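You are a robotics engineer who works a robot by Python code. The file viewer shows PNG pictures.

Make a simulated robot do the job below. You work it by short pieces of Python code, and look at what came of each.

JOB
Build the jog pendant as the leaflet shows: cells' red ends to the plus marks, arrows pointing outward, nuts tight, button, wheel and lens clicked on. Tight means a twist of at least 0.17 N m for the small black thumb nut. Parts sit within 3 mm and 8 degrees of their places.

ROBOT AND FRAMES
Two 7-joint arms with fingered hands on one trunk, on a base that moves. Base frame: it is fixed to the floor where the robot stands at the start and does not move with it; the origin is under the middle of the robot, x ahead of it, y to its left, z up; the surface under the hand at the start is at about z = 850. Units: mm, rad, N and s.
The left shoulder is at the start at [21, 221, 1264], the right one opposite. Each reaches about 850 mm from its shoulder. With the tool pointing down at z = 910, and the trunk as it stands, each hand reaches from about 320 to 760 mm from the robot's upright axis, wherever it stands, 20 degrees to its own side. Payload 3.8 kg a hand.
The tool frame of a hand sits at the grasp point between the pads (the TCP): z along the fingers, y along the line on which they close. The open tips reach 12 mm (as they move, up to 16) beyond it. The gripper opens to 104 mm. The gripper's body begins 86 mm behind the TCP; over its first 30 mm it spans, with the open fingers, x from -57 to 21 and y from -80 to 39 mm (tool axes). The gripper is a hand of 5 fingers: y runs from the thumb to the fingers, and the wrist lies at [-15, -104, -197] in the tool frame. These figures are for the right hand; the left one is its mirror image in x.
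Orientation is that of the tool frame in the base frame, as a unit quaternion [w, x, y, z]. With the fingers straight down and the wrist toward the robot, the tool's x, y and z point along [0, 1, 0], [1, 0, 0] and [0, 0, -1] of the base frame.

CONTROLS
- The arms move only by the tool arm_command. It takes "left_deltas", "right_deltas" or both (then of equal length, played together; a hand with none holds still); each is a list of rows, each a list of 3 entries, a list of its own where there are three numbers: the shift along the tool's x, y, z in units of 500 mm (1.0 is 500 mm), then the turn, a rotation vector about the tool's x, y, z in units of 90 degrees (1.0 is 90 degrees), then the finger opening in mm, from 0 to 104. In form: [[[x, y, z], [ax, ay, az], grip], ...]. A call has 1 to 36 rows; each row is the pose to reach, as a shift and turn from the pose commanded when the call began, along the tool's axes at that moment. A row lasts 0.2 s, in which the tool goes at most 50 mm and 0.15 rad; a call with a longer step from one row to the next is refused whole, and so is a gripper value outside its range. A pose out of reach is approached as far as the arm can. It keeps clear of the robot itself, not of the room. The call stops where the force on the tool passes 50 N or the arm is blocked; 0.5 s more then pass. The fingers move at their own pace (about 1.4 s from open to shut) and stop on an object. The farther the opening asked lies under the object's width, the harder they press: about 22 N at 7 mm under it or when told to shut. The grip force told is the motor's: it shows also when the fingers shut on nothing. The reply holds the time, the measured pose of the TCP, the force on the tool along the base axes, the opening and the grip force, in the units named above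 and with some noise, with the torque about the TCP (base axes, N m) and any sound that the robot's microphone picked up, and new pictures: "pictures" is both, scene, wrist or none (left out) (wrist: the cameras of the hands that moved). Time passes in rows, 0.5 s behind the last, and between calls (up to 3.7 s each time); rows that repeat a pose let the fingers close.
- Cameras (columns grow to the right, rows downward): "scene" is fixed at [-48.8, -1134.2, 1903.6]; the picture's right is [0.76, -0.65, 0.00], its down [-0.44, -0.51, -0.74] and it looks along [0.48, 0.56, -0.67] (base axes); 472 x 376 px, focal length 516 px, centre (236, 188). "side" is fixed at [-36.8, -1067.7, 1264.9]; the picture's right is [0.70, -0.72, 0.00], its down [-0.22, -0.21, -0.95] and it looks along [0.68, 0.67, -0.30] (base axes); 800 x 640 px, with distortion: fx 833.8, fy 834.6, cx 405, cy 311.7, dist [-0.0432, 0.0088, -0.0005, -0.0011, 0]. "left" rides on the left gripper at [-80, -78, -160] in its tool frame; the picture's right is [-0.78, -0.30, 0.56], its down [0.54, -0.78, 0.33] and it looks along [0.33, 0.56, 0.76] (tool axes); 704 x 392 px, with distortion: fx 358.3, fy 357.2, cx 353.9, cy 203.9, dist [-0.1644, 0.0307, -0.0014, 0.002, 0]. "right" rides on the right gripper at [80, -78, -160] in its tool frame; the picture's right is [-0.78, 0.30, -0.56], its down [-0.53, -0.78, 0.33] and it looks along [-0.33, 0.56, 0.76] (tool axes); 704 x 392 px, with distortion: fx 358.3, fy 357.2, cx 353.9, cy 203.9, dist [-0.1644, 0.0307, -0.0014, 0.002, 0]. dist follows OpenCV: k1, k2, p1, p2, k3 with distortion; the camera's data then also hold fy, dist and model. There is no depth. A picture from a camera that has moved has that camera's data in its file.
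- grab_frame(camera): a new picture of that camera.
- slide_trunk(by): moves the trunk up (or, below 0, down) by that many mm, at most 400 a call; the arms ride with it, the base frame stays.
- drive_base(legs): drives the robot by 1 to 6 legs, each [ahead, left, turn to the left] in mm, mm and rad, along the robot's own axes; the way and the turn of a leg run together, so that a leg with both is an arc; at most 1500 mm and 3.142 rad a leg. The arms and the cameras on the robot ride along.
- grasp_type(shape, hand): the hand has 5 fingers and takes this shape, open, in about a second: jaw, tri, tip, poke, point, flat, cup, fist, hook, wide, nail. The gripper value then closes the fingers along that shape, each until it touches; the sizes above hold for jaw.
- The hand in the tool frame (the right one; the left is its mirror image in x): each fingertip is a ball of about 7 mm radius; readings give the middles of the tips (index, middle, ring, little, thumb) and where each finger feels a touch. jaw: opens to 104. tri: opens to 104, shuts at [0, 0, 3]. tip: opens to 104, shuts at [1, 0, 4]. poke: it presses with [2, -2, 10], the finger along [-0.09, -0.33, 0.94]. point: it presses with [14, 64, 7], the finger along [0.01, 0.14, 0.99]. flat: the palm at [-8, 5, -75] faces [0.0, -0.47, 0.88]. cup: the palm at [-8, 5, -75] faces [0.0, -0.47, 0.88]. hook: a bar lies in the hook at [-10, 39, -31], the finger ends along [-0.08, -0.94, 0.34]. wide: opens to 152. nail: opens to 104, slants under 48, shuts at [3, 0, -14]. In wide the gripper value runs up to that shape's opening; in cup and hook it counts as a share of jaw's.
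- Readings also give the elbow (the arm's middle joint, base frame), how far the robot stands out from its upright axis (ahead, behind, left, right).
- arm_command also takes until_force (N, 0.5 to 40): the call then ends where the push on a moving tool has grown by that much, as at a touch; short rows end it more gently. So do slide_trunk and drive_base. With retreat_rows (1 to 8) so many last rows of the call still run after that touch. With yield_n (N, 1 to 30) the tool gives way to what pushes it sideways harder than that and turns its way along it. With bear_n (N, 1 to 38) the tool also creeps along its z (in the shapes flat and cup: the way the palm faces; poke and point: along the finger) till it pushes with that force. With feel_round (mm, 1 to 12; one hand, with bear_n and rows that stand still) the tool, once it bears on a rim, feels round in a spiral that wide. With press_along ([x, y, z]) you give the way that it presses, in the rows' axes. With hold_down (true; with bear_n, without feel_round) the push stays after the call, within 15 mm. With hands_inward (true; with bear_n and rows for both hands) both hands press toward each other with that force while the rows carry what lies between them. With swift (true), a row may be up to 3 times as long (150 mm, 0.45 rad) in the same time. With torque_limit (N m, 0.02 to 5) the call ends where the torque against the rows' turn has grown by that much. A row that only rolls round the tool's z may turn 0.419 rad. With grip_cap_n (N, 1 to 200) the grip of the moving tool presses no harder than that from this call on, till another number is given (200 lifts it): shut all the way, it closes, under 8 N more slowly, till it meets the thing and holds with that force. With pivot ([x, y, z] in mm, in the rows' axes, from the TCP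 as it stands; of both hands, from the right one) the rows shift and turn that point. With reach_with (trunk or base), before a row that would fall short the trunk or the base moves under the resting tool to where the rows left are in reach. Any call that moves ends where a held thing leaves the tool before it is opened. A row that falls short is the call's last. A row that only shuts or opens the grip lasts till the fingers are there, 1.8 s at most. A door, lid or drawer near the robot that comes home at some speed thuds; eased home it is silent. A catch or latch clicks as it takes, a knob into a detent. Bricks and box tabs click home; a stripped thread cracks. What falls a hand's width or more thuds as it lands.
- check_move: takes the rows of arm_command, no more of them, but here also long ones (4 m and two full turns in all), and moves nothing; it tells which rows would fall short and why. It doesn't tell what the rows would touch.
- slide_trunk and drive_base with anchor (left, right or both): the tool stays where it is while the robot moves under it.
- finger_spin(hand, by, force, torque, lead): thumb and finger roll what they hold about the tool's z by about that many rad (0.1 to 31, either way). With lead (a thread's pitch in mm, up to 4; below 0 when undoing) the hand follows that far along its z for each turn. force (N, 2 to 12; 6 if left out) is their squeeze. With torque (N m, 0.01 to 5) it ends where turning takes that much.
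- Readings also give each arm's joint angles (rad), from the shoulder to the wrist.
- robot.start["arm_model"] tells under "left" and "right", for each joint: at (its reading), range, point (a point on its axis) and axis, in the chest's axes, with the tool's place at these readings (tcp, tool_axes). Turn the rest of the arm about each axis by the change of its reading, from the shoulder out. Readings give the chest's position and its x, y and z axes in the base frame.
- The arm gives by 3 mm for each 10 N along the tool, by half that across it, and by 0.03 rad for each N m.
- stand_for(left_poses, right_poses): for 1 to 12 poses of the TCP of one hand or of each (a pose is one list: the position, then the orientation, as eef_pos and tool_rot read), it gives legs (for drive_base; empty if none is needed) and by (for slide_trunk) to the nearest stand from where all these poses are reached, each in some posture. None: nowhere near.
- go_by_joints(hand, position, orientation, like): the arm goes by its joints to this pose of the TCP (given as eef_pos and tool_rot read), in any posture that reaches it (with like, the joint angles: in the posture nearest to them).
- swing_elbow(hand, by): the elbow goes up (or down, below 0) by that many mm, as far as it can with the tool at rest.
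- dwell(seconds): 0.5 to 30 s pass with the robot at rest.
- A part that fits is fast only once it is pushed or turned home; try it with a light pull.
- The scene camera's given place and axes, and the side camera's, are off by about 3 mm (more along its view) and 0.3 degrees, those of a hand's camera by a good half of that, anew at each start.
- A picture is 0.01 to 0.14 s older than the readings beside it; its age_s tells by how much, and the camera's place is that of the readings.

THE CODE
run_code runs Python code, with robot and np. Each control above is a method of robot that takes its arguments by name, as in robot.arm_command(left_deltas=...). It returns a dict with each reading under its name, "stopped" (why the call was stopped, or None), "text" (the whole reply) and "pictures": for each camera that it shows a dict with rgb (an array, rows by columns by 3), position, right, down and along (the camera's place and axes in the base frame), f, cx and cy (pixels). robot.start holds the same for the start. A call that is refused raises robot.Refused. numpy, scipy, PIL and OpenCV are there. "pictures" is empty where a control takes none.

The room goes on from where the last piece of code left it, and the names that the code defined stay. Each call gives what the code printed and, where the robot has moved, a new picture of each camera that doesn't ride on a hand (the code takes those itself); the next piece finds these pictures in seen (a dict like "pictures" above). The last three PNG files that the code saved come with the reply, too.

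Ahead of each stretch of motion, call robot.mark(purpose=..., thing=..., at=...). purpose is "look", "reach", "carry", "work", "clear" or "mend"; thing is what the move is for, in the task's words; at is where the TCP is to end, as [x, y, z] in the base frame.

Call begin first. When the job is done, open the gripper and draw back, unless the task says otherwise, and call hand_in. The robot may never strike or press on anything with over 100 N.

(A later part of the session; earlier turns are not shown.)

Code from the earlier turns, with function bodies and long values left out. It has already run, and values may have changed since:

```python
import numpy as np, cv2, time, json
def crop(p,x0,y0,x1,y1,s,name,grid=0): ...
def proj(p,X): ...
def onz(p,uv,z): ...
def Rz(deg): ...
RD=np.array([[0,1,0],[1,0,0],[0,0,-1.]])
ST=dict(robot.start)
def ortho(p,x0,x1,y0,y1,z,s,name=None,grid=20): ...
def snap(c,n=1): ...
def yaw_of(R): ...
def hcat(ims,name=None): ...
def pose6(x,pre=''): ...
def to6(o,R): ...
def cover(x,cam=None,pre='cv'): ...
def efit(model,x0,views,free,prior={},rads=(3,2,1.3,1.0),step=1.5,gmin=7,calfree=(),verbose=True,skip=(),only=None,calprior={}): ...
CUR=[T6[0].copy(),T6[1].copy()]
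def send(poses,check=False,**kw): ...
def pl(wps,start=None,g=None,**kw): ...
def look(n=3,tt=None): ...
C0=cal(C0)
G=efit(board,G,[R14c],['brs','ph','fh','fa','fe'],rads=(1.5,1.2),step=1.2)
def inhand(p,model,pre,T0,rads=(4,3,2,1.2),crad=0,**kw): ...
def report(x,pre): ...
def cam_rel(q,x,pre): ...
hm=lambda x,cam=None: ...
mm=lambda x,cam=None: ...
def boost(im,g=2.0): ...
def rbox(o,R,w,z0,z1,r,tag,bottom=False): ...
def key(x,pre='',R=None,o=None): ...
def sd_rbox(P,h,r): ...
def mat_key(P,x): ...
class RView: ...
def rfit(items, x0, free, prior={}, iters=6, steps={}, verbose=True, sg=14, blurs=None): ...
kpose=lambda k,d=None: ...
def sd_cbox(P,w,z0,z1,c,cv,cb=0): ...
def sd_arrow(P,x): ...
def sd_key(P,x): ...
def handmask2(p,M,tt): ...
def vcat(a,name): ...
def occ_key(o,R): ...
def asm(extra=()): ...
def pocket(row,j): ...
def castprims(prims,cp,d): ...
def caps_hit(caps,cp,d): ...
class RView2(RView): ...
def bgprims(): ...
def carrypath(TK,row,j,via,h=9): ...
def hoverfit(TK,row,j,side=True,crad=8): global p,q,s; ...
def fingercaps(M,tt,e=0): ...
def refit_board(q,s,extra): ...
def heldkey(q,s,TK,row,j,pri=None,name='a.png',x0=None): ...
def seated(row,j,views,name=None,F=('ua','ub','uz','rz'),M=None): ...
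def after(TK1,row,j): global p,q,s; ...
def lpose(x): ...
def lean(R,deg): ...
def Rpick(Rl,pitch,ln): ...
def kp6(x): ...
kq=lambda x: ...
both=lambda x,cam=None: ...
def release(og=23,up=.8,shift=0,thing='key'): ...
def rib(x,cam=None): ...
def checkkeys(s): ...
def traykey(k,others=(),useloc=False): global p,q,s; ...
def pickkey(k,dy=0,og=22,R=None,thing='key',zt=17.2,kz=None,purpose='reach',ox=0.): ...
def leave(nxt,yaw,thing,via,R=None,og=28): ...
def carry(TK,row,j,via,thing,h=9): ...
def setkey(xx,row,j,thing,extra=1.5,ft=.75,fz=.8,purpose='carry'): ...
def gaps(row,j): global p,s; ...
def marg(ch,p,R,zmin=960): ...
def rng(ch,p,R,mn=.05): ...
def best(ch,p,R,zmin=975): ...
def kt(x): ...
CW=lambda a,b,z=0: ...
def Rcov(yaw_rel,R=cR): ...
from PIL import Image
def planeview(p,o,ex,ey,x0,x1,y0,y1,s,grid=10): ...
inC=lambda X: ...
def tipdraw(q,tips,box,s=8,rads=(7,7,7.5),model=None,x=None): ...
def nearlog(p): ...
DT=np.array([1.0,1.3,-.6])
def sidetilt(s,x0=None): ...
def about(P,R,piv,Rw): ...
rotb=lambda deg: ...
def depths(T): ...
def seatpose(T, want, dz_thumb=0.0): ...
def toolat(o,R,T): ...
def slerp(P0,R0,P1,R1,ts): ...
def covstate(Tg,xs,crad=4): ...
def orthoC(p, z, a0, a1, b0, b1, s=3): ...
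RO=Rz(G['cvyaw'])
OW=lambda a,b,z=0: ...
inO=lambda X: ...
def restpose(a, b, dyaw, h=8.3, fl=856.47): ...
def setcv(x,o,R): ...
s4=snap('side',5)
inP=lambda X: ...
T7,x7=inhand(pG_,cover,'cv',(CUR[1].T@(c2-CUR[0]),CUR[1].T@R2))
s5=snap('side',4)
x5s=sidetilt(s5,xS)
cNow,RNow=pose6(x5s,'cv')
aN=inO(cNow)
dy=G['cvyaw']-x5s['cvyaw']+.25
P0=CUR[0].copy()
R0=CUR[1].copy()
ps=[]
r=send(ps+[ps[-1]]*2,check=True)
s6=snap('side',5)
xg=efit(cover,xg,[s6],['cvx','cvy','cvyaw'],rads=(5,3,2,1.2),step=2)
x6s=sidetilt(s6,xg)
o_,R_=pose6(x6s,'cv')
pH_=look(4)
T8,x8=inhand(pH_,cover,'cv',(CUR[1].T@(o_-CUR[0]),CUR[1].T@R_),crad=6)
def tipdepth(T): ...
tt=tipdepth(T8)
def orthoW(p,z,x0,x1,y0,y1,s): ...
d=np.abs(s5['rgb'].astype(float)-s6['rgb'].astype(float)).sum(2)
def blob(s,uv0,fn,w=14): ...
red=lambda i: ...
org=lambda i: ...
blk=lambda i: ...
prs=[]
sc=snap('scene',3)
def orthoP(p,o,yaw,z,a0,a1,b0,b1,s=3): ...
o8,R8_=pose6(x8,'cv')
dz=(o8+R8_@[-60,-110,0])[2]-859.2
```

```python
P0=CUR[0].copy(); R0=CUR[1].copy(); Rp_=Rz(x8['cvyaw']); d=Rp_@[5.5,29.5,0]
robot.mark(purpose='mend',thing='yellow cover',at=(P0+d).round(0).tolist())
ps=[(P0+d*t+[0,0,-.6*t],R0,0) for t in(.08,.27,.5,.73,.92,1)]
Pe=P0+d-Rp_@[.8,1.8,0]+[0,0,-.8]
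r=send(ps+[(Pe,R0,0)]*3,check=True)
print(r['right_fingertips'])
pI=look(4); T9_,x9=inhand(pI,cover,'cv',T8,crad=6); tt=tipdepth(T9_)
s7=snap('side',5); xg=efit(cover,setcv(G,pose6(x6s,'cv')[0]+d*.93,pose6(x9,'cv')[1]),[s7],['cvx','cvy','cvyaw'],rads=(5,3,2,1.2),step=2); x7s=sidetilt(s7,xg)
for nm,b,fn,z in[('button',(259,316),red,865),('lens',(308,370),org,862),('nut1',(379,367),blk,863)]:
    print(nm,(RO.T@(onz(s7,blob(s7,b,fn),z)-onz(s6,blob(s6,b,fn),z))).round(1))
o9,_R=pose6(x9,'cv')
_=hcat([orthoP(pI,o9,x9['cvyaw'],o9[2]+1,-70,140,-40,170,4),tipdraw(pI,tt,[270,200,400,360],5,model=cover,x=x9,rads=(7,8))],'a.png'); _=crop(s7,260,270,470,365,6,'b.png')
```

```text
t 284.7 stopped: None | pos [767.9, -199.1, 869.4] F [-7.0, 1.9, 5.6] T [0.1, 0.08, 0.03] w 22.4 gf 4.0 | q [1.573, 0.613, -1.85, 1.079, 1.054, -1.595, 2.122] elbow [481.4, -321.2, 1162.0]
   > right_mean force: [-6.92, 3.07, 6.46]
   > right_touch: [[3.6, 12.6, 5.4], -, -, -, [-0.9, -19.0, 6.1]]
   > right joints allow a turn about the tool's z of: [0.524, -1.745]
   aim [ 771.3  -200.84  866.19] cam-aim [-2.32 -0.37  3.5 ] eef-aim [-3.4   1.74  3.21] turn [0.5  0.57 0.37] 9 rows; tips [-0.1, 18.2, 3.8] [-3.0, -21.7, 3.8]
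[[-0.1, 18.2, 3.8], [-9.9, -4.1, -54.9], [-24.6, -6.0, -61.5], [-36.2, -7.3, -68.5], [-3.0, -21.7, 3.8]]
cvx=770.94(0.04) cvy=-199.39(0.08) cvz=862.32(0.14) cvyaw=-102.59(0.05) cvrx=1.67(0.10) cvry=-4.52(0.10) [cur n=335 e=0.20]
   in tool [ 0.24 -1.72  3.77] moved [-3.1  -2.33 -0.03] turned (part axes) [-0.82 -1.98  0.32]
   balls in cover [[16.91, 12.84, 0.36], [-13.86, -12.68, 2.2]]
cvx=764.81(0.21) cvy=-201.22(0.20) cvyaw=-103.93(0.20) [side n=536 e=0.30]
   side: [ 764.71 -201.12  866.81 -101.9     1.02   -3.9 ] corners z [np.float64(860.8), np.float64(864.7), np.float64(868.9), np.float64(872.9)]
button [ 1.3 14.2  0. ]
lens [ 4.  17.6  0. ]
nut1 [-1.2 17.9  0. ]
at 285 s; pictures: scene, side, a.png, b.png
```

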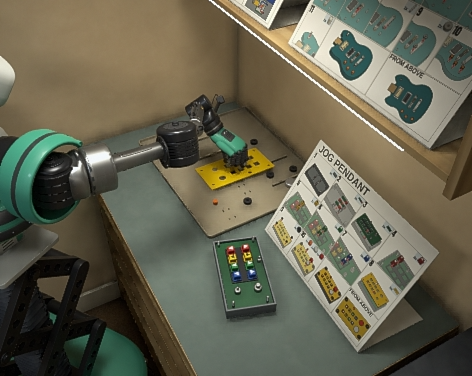

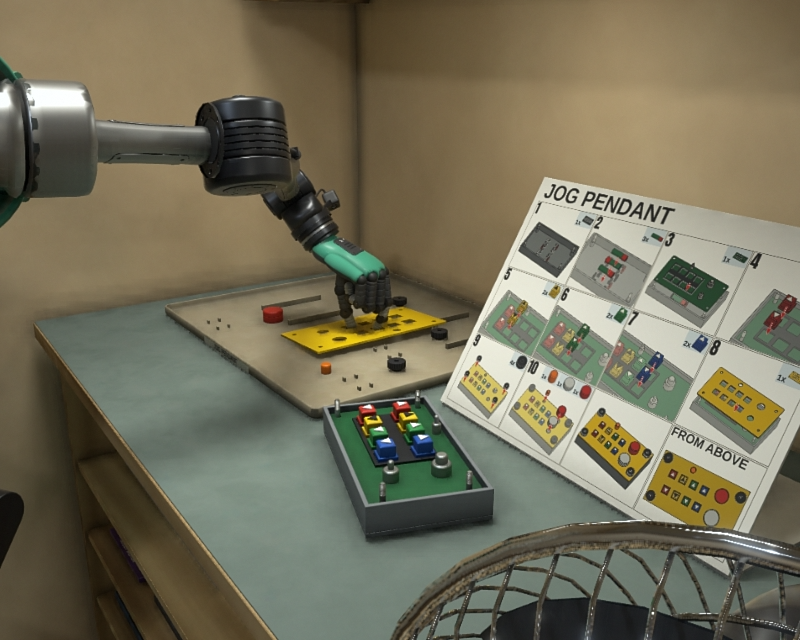

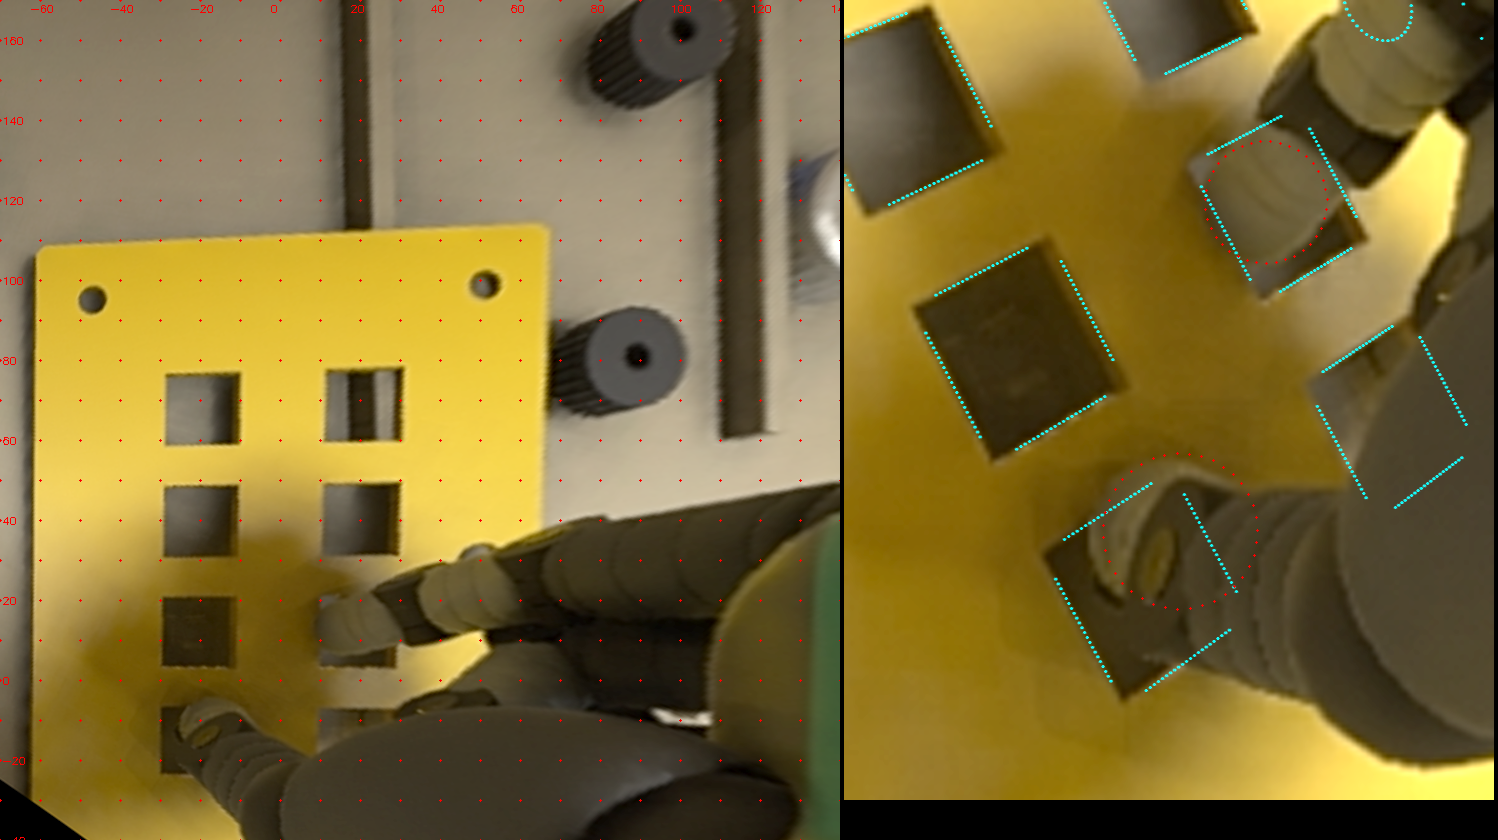

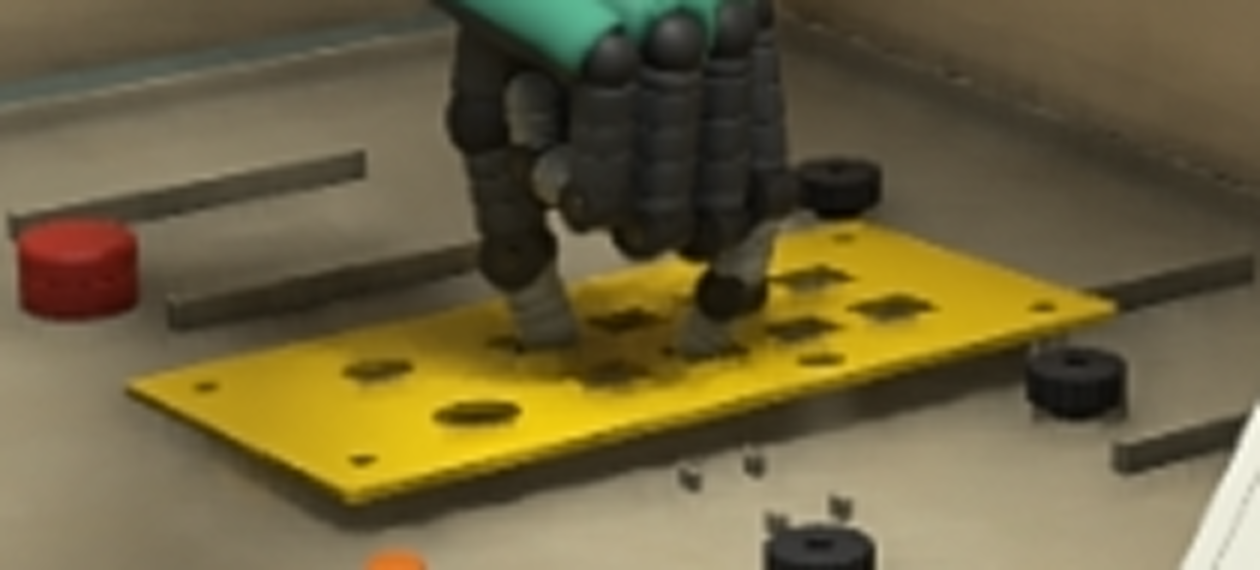

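```python
def trayshift(s,px):
    out=[]
    for (nm,a,fn,z),b in zip([('button',(243,317),red,865),('lens',(286,372),org,862),('nut1',(358,369),blk,863)],px):
        A=onz(s4,blob(s4,a,fn),z); B=onz(s,blob(s,blob(s,b,fn),fn),z); out.append((A,B)); print(nm,(B-A).round(1),'old frame',(RO.T@(B-A)).round(1),round(np.linalg.norm(B-A),1))
    return out
_=trayshift(s7,[(272,314),(326,368),(396,364)])
sc2=snap('scene',4)
_=hcat([crop(C0,150,90,330,260,4,'t.jpg'),crop(sc2,150,90,330,260,4,'t.jpg')],'a.png')
Image.fromarray(pI['rgb']).resize((1408,784),Image.LANCZOS).save('hand.png')
_=vcat([crop(s4,330,255,490,335,8,'t.jpg'),crop(s7,330,255,490,335,8,'t.jpg')],'b.png')
```

```text
button [ 40.7 -22.1   0. ] old frame [13.4 44.4  0. ] 46.4
lens [ 44.9 -25.8   0. ] old frame [16.1 49.2  0. ] 51.7
nut1 [ 46.9 -23.5   0. ] old frame [13.4 50.7  0. ] 52.5
at 285 s; pictures: a.png, hand.png, b.png
```

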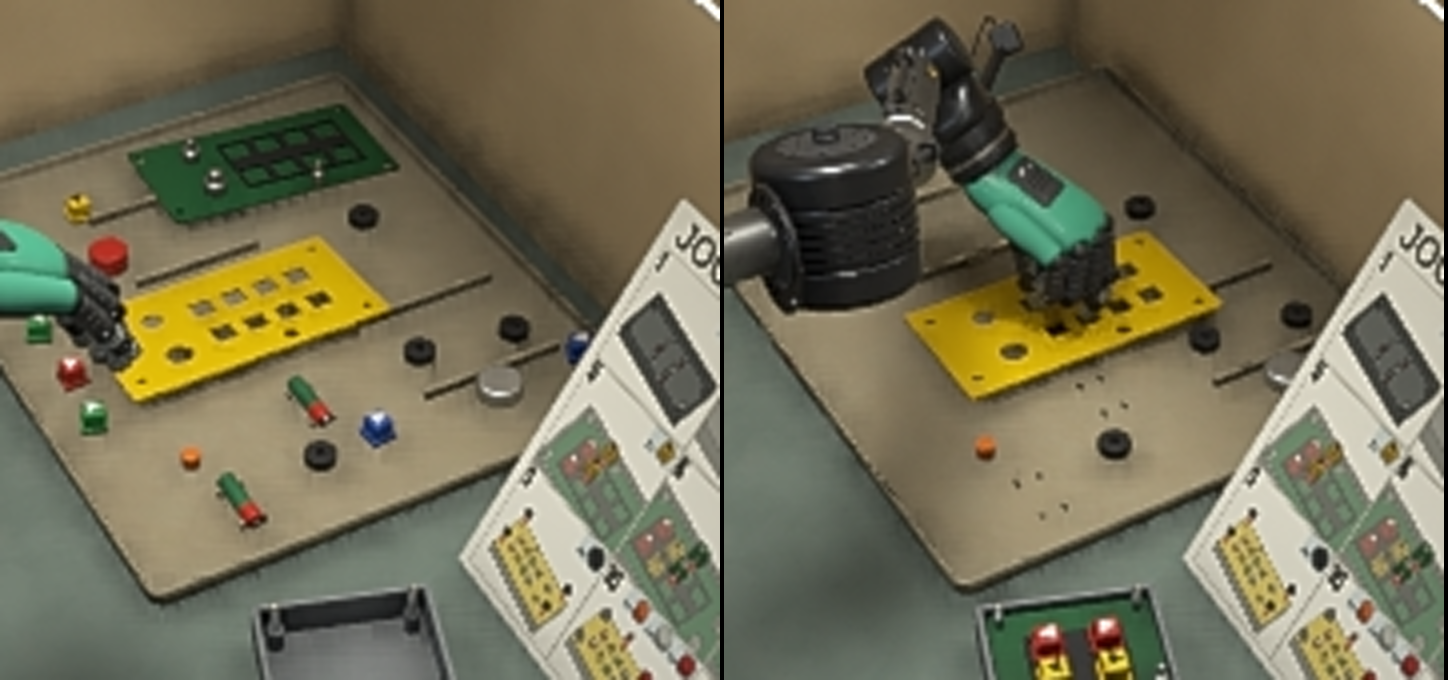

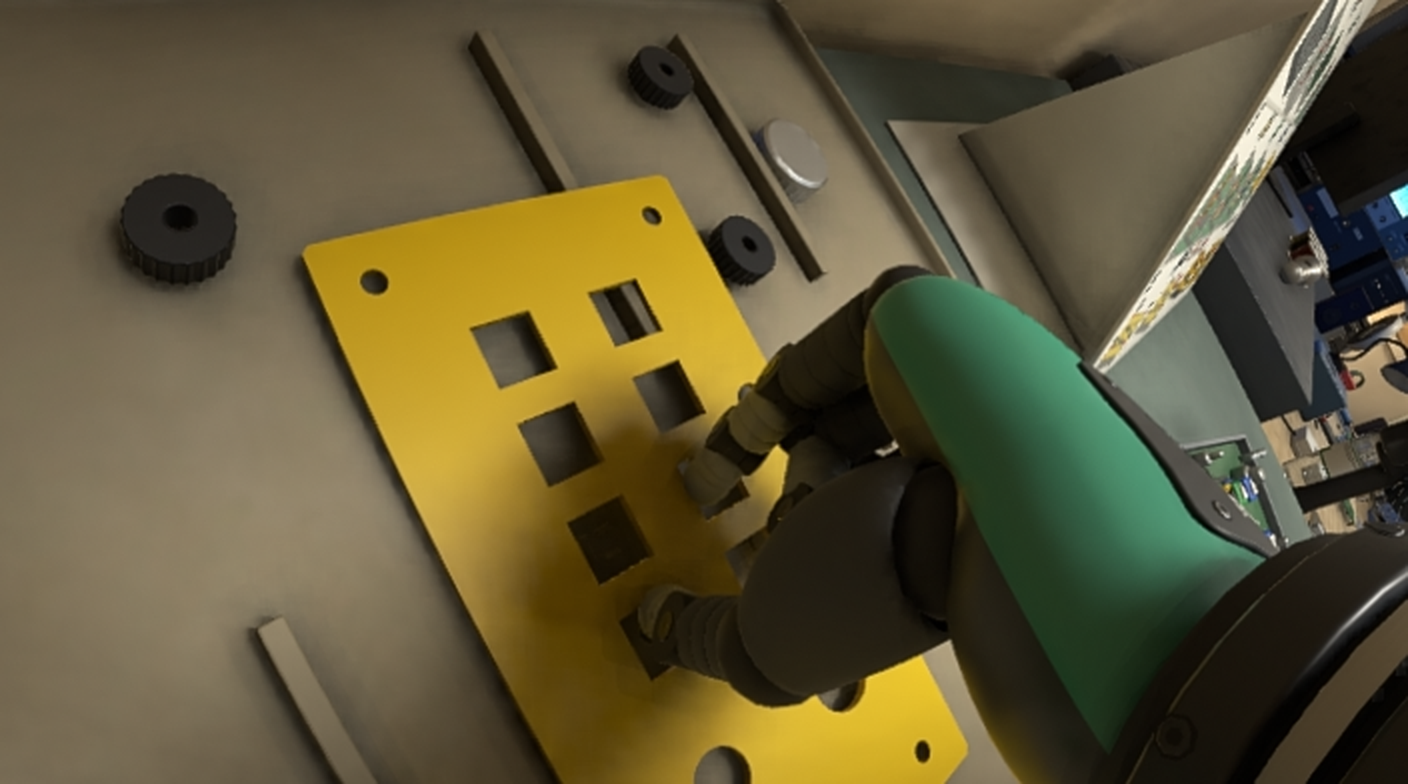

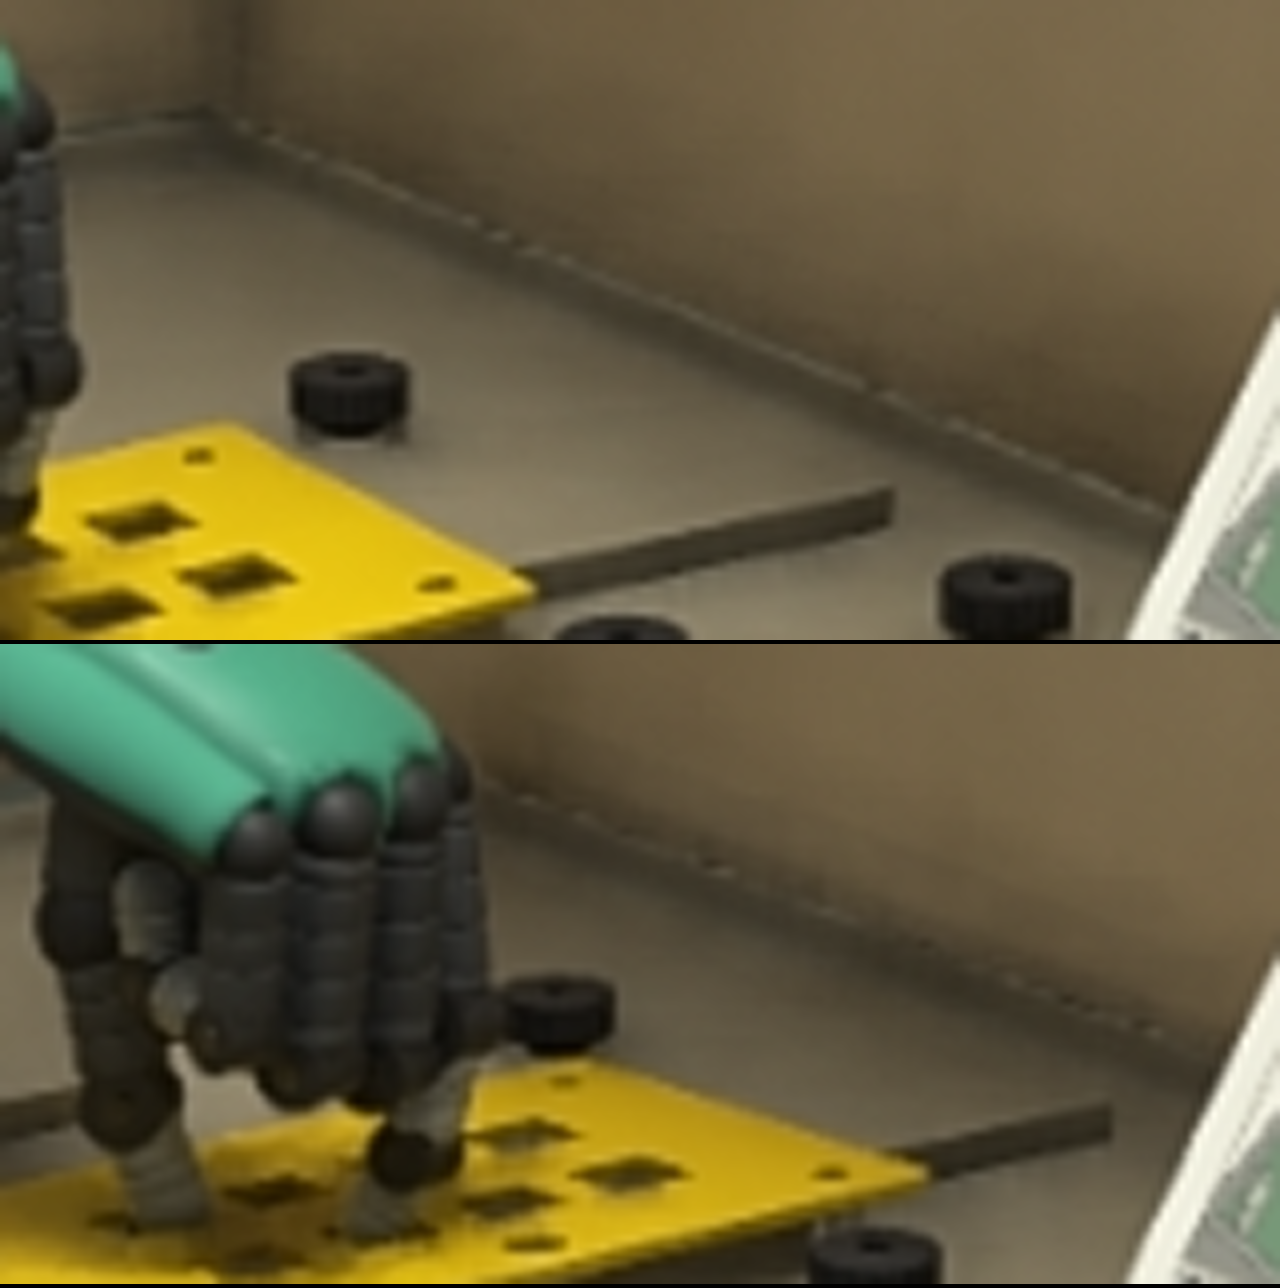

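```python
P0=CUR[0].copy(); R0=CUR[1].copy(); d=RO@[-15.5,-56,0]
robot.mark(purpose='mend',thing='tray',at=(P0+d).round(0).tolist())
ps=[(P0+d*t+[0,0,.3],R0,0) for t in(.04,.12,.25,.42,.6,.77,.9,.98,1)]
r=send(ps+[ps[-1]]*2,check=True,grip_cap_n=7)
print(r['right_fingertips'])
pJ=look(4); T10,x10=inhand(pJ,cover,'cv',T8,crad=8); tt=tipdepth(T10)
s8=snap('side',5)
try: _=trayshift(s8,[(246,317),(290,372),(362,369)])
except Exception as e: print(e)
o10,_R=pose6(x10,'cv')
_=hcat([orthoP(pJ,o10,x10['cvyaw'],o10[2]+1,-70,140,-40,170,4),tipdraw(pJ,tt,[270,200,400,360],5,model=cover,x=x10,rads=(7,8))],'a.png'); _=crop(s8,230,275,440,385,6,'b.png')
```

```text
t 287.0 stopped: None | pos [720.0, -175.2, 868.9] F [1.9, -0.6, 2.9] T [-0.01, -0.03, -0.01] w 24.7 gf 4.9 | q [1.6, 0.66, -1.869, 1.321, 1.068, -1.693, 2.299] elbow [484.8, -329.6, 1169.0]
   > right_mean force: [1.1, -0.92, 2.68]
   > right_touch: [[1.3, 15.7, 6.6], -, -, -, [1.1, -14.1, 6.5]]
   > right joints allow a turn about the tool's z of: [1.047, -1.92]
   aim [ 719.64 -174.25  866.49] cam-aim [ 0.86 -2.28  0.16] eef-aim [ 0.36 -0.95  2.41] turn [0.25 0.13 0.01] 11 rows; tips [0.1, 18.8, 4.5] [2.1, -16.7, 2.8]
[[0.1, 18.8, 4.5], [-8.3, -2.5, -56.0], [-24.6, -5.0, -62.9], [-37.1, -6.1, -68.4], [2.1, -16.7, 2.8]]
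cvx=725.58(0.04) cvy=-175.91(0.09) cvz=862.15(0.15) cvyaw=-105.30(0.06) cvrx=2.77(0.10) cvry=-0.30(0.08) [cur n=360 e=0.22]
   in tool [4.82 3.58 4.57] moved [1.49 2.96 0.77] turned (part axes) [ 0.2   2.1  -2.57]
   balls in cover [[15.19, 7.35, 2.14], [-13.92, -13.1, 2.21]]
cannot convert float NaN to integer
at 287 s; pictures: scene, side, a.png, b.png
```

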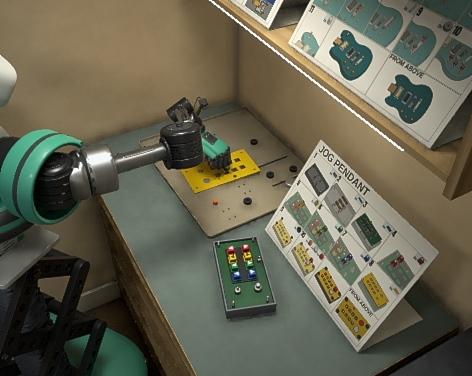

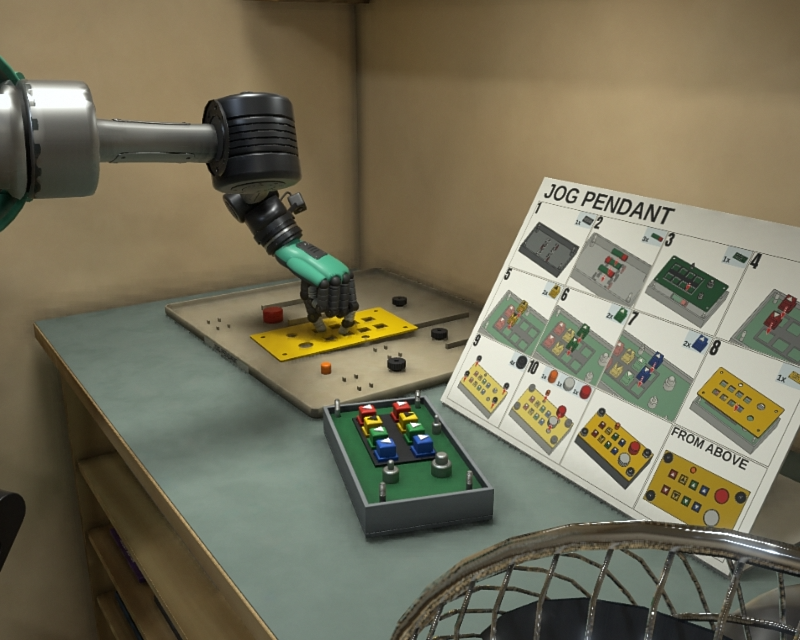

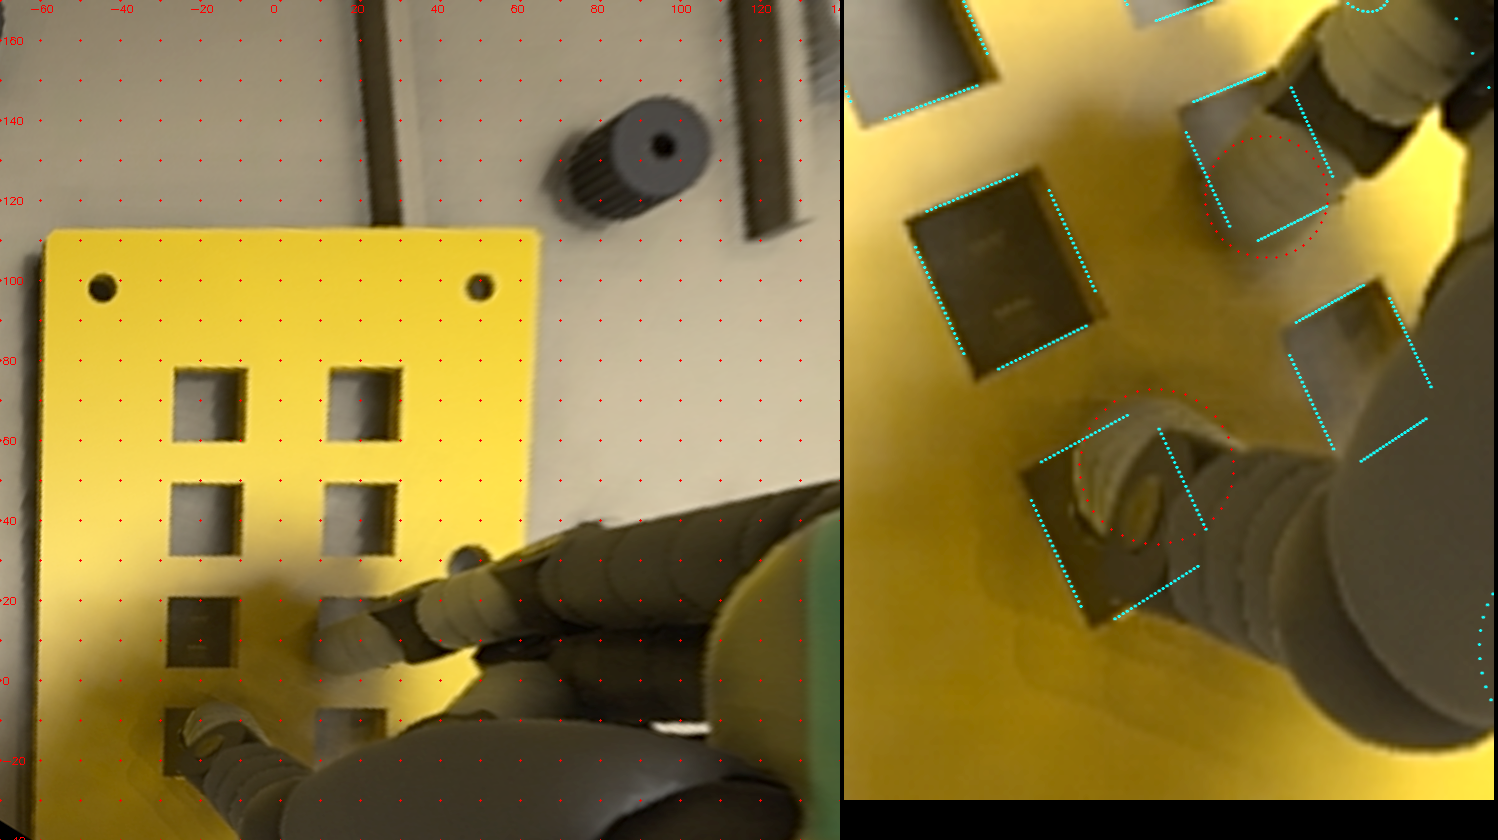

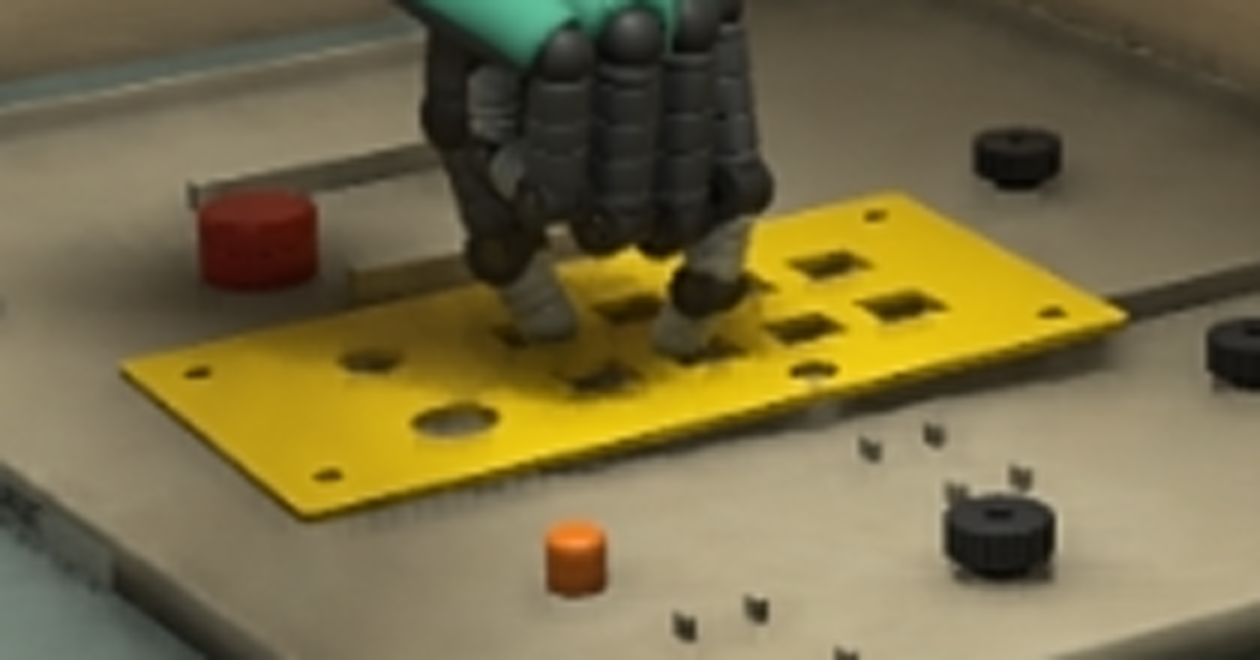

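```python
o10,R10_=pose6(x10,'cv'); y10=x10['cvyaw']; E=o10+Rz(y10)@[30.3,107.5,0]; ytray=y10+3.4
P0=CUR[0].copy(); R0=CUR[1].copy()
o7rel=(R0@T7[0])[:2]; y7rel=yaw_of(R0@T7[1]@RD) if False else to6(np.zeros(3),R0@T7[1])['yaw']; print(y10,y7rel,ytray)
def handfor(ar,s_,yw):
    c=E-Rz(yw)@[ar,s_,0]; Rr=Rz(yw-y7rel); return np.r_[c[:2]-(Rr@np.r_[o7rel,0])[:2],P0[2]],Rr@R0
way=[(30.8,101,y7rel),(31,88,ytray),(31,40,ytray),(28,25,ytray),(14,23,ytray)]
ps=pl([handfor(*w)+(0,) for w in way],v=12,rnd=4)
print(len(ps),ps[-1][0]); robot.mark(purpose='mend',thing='yellow cover',at=ps[-1][0].round(0).tolist())
r=send(ps+[ps[-1]],check=True,grip_cap_n=4,until_force=5.5)
print(r['right_fingertips'])
pK=look(4); T11,x11=inhand(pK,cover,'cv',T8,crad=8); tt=tipdepth(T11)
s9=snap('side',5); _=trayshift(s9,[(272,314),(326,368),(396,364)])
o11,_R=pose6(x11,'cv')
_=hcat([orthoP(pK,o11,x11['cvyaw'],o11[2]-1,-70,140,-40,170,4),tipdraw(pK,tt,[270,200,400,360],5,model=cover,x=x11,rads=(7,8))],'a.png'); _=crop(s9,280,265,490,375,6,'b.png')
```

```text
-105.30238509787392 -101.5562834493487 -101.90238509787392
10 [ 797.6  -213.79  866.49]
t 290.5 stopped: stopped in row 8 (right hand): the force on the tool changed by as much as was asked; the commanded pose now lies on the row's line, as far along as the tool got | pos [781.2, -193.4, 868.8] F [1.6, -1.0, 2.7] T [0.0, -0.01, 0.04] w 23.0 gf 4.1 | q [1.588, 0.555, -1.883, 0.988, 1.087, -1.573, 2.098] elbow [491.1, -302.4, 1161.3]
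   > right_touch: [[-0.3, 14.1, 4.8], -, -, -, [-0.3, -14.7, 5.0]]
   > right joints allow a turn about the tool's z of: [0.349, -1.745]
   > stopped in row 8 (right hand): the force on the tool changed by as much as was asked; the commanded pose now lies on the row's line, as far along as the tool got
   aim [ 797.6  -213.79  866.49] cam-aim [-17.73  18.5    1.94] eef-aim [-16.4   20.39   2.31] turn [0.31 0.25 0.37] 11 rows; tips [0.6, 17.5, 4.8] [-0.8, -18.8, 2.8]
[[0.6, 17.5, 4.8], [-8.6, -3.5, -55.4], [-24.6, -5.0, -62.9], [-36.7, -7.3, -67.5], [-0.8, -18.8, 2.8]]
cvx=784.88(0.04) cvy=-194.21(0.08) cvz=864.72(0.15) cvyaw=-99.46(0.05) cvrx=0.45(0.11) cvry=-5.92(0.09) [cur n=361 e=0.24]
   in tool [4.06 1.31 3.99] moved [0.72 0.69 0.19] turned (part axes) [-1.77 -3.3   3.8 ]
   balls in cover [[16.17, 7.17, 0.33], [-13.79, -13.29, 2.48]]
button [ 41.1 -21.8   0. ] old frame [13.  44.7  0. ] 46.5
lens [ 45.1 -25.6   0. ] old frame [15.8 49.4  0. ] 51.9
nut1 [ 46.8 -23.6   0. ] old frame [13.6 50.6  0. ] 52.4
at 291 s; pictures: scene, side, a.png, b.png
```

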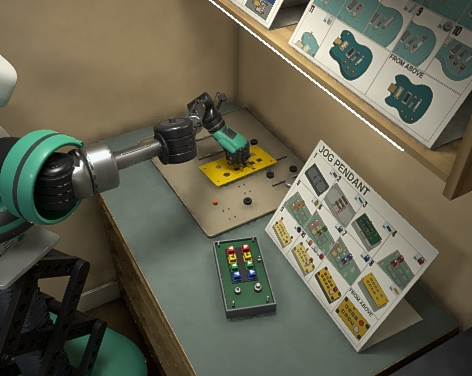

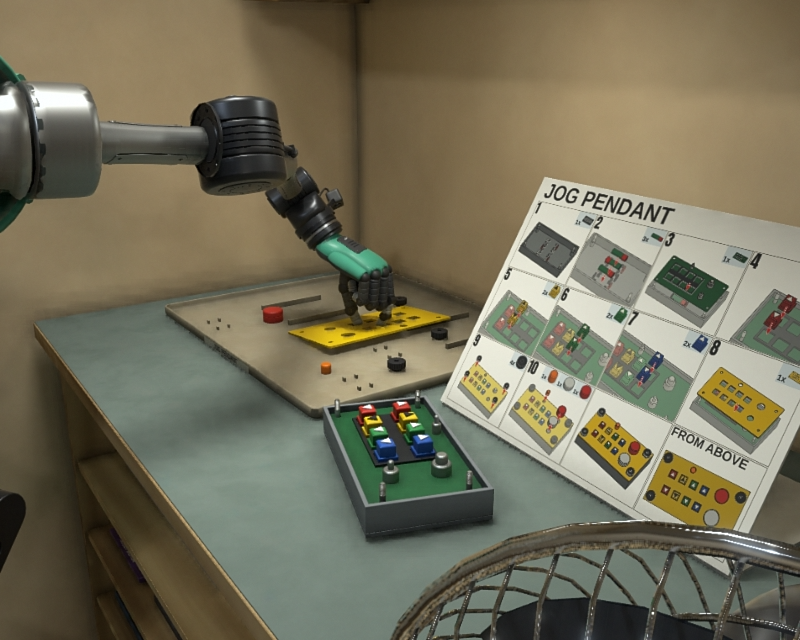

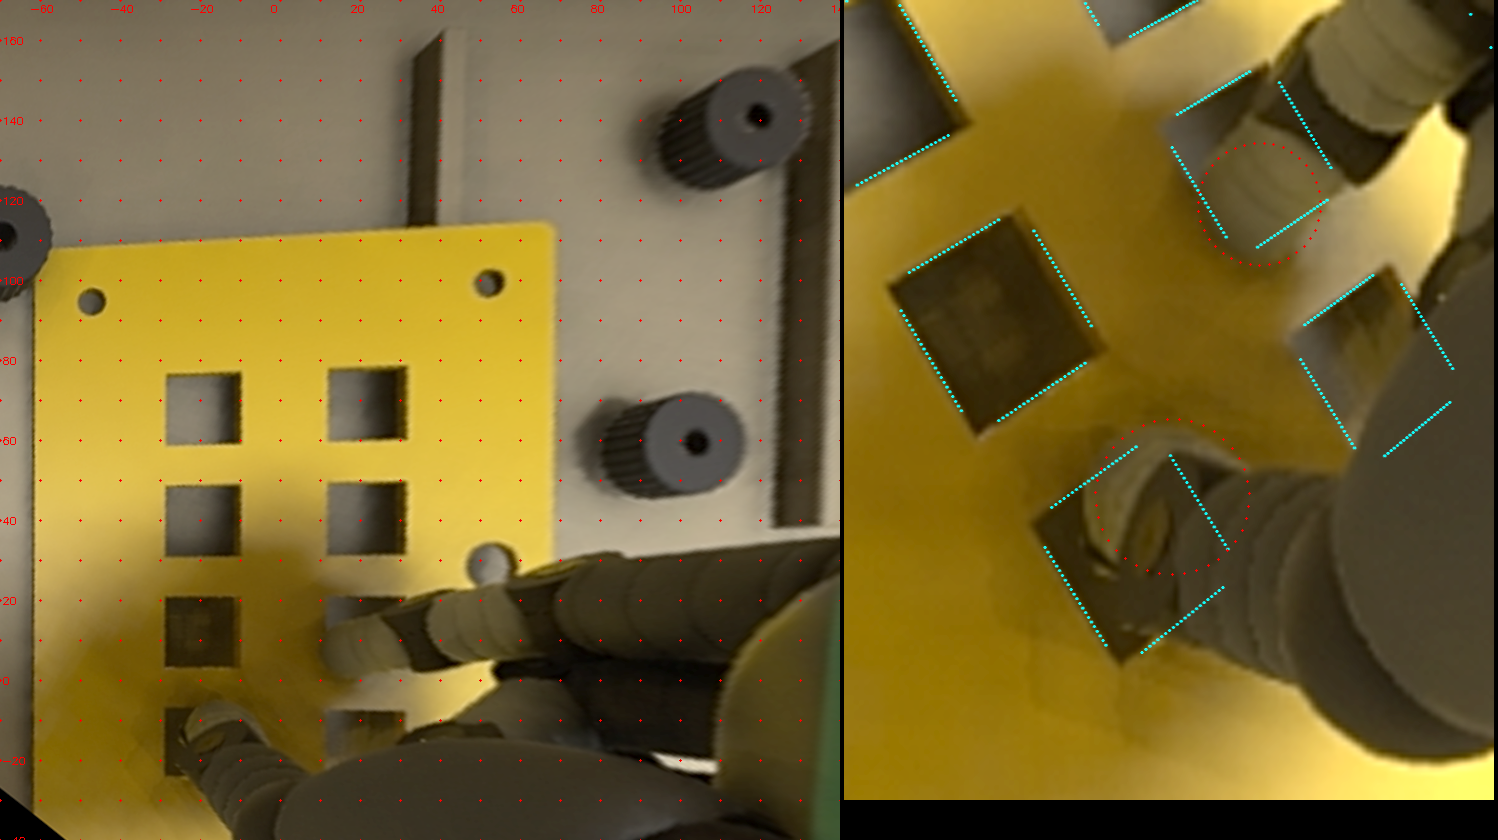

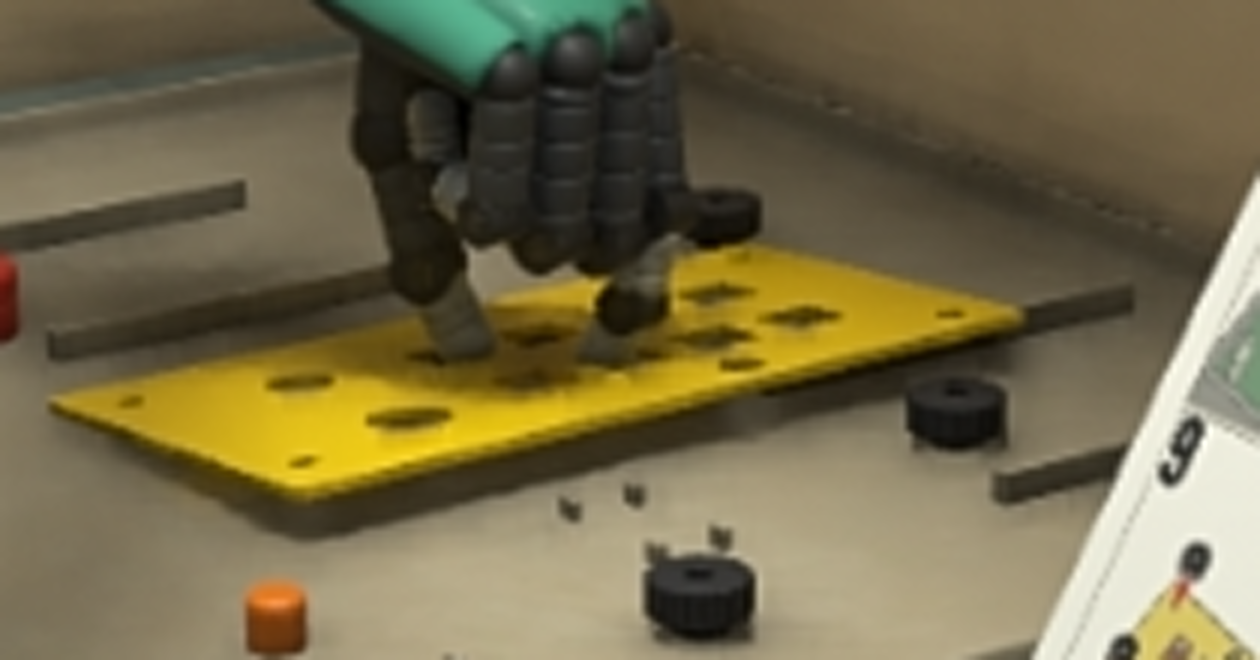

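```python
y11=x11['cvyaw']; E=o11+Rz(y11)@[36,42.4,0]; ytray=y11-2.4
P0=CUR[0].copy(); R0=CUR[1].copy(); P0[2]=867.4
o7rel=(R0@((T7[0]+T11[0])/2))[:2]; y7rel=y11-1.05
way=[(30.5,41,ytray),(29.5,25,ytray),(13.5,23,ytray)]
wp=[handfor(*w)+(0,) for w in way]
ps=pl(wp,v=8,rnd=3)
print(len(ps),ps[-1][0]); robot.mark(purpose='mend',thing='yellow cover',at=ps[-1][0].round(0).tolist())
r=send(ps+[ps[-1]],check=True,until_force=6.5)
print(r['right_fingertips'])
pL=look(4); T12,x12=inhand(pL,cover,'cv',T11,crad=8); tt=tipdepth(T12)
s10=snap('side',5); _=trayshift(s10,[(272,314),(326,368),(396,364)])
o12,_R=pose6(x12,'cv')
_=hcat([orthoP(pL,o12,x12['cvyaw'],o12[2]-1.5,-90,130,-40,170,4),tipdraw(pL,tt,[270,200,400,360],5,model=cover,x=x12,rads=(7,8))],'a.png'); _=crop(s10,280,265,490,375,6,'b.png')
```

```text
6 [ 796.87 -218.08  867.4 ]
t 291.8 stopped: stopped in row 3 (right hand): the force on the tool changed by as much as was asked; the commanded pose now lies on the row's line, as far along as the tool got | pos [789.3, -197.6, 869.0] F [2.3, -0.3, 2.4] T [0.01, 0.0, 0.06] w 23.2 gf 3.8 | q [1.58, 0.541, -1.873, 0.937, 1.087, -1.562, 2.08] elbow [486.9, -296.2, 1161.3]
   > right_touch: [[-1.2, 15.3, 4.5], -, -, -, [0.8, -15.0, 4.8]]
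   > right joints allow a turn about the tool's z of: [0.349, -1.745]
   > stopped in row 3 (right hand): the force on the tool changed by as much as was asked; the commanded pose now lies on the row's line, as far along as the tool got
   aim [ 796.87 -218.08  867.4 ] cam-aim [-8.23 20.53  1.83] eef-aim [-7.57 20.48  1.6 ] turn [0.66 0.19 0.91] 7 rows; tips [-0.4, 18.0, 3.8] [-0.1, -19.3, 2.8]
[[-0.4, 18.0, 3.8], [-8.6, -3.5, -55.4], [-24.6, -5.0, -62.9], [-36.7, -7.3, -67.5], [-0.1, -19.3, 2.8]]
cvx=793.63(0.05) cvy=-198.05(0.09) cvz=865.43(0.15) cvyaw=-101.46(0.05) cvrx=0.34(0.11) cvry=-6.51(0.10) [cur n=357 e=0.25]
   in tool [4.17 1.9  3.81] moved [ 0.12  0.59 -0.18] turned (part axes) [-0.18 -0.6  -0.64]
   balls in cover [[16.6, 6.36, -0.05], [-14.86, -13.55, 2.47]]
button [ 41.6 -21.1   0. ] old frame [12.2 45.   0. ] 46.6
lens [ 45.1 -25.6   0. ] old frame [15.8 49.4  0. ] 51.9
nut1 [ 46.8 -23.6   0. ] old frame [13.6 50.6  0. ] 52.4
at 292 s; pictures: scene, side, a.png, b.png
```

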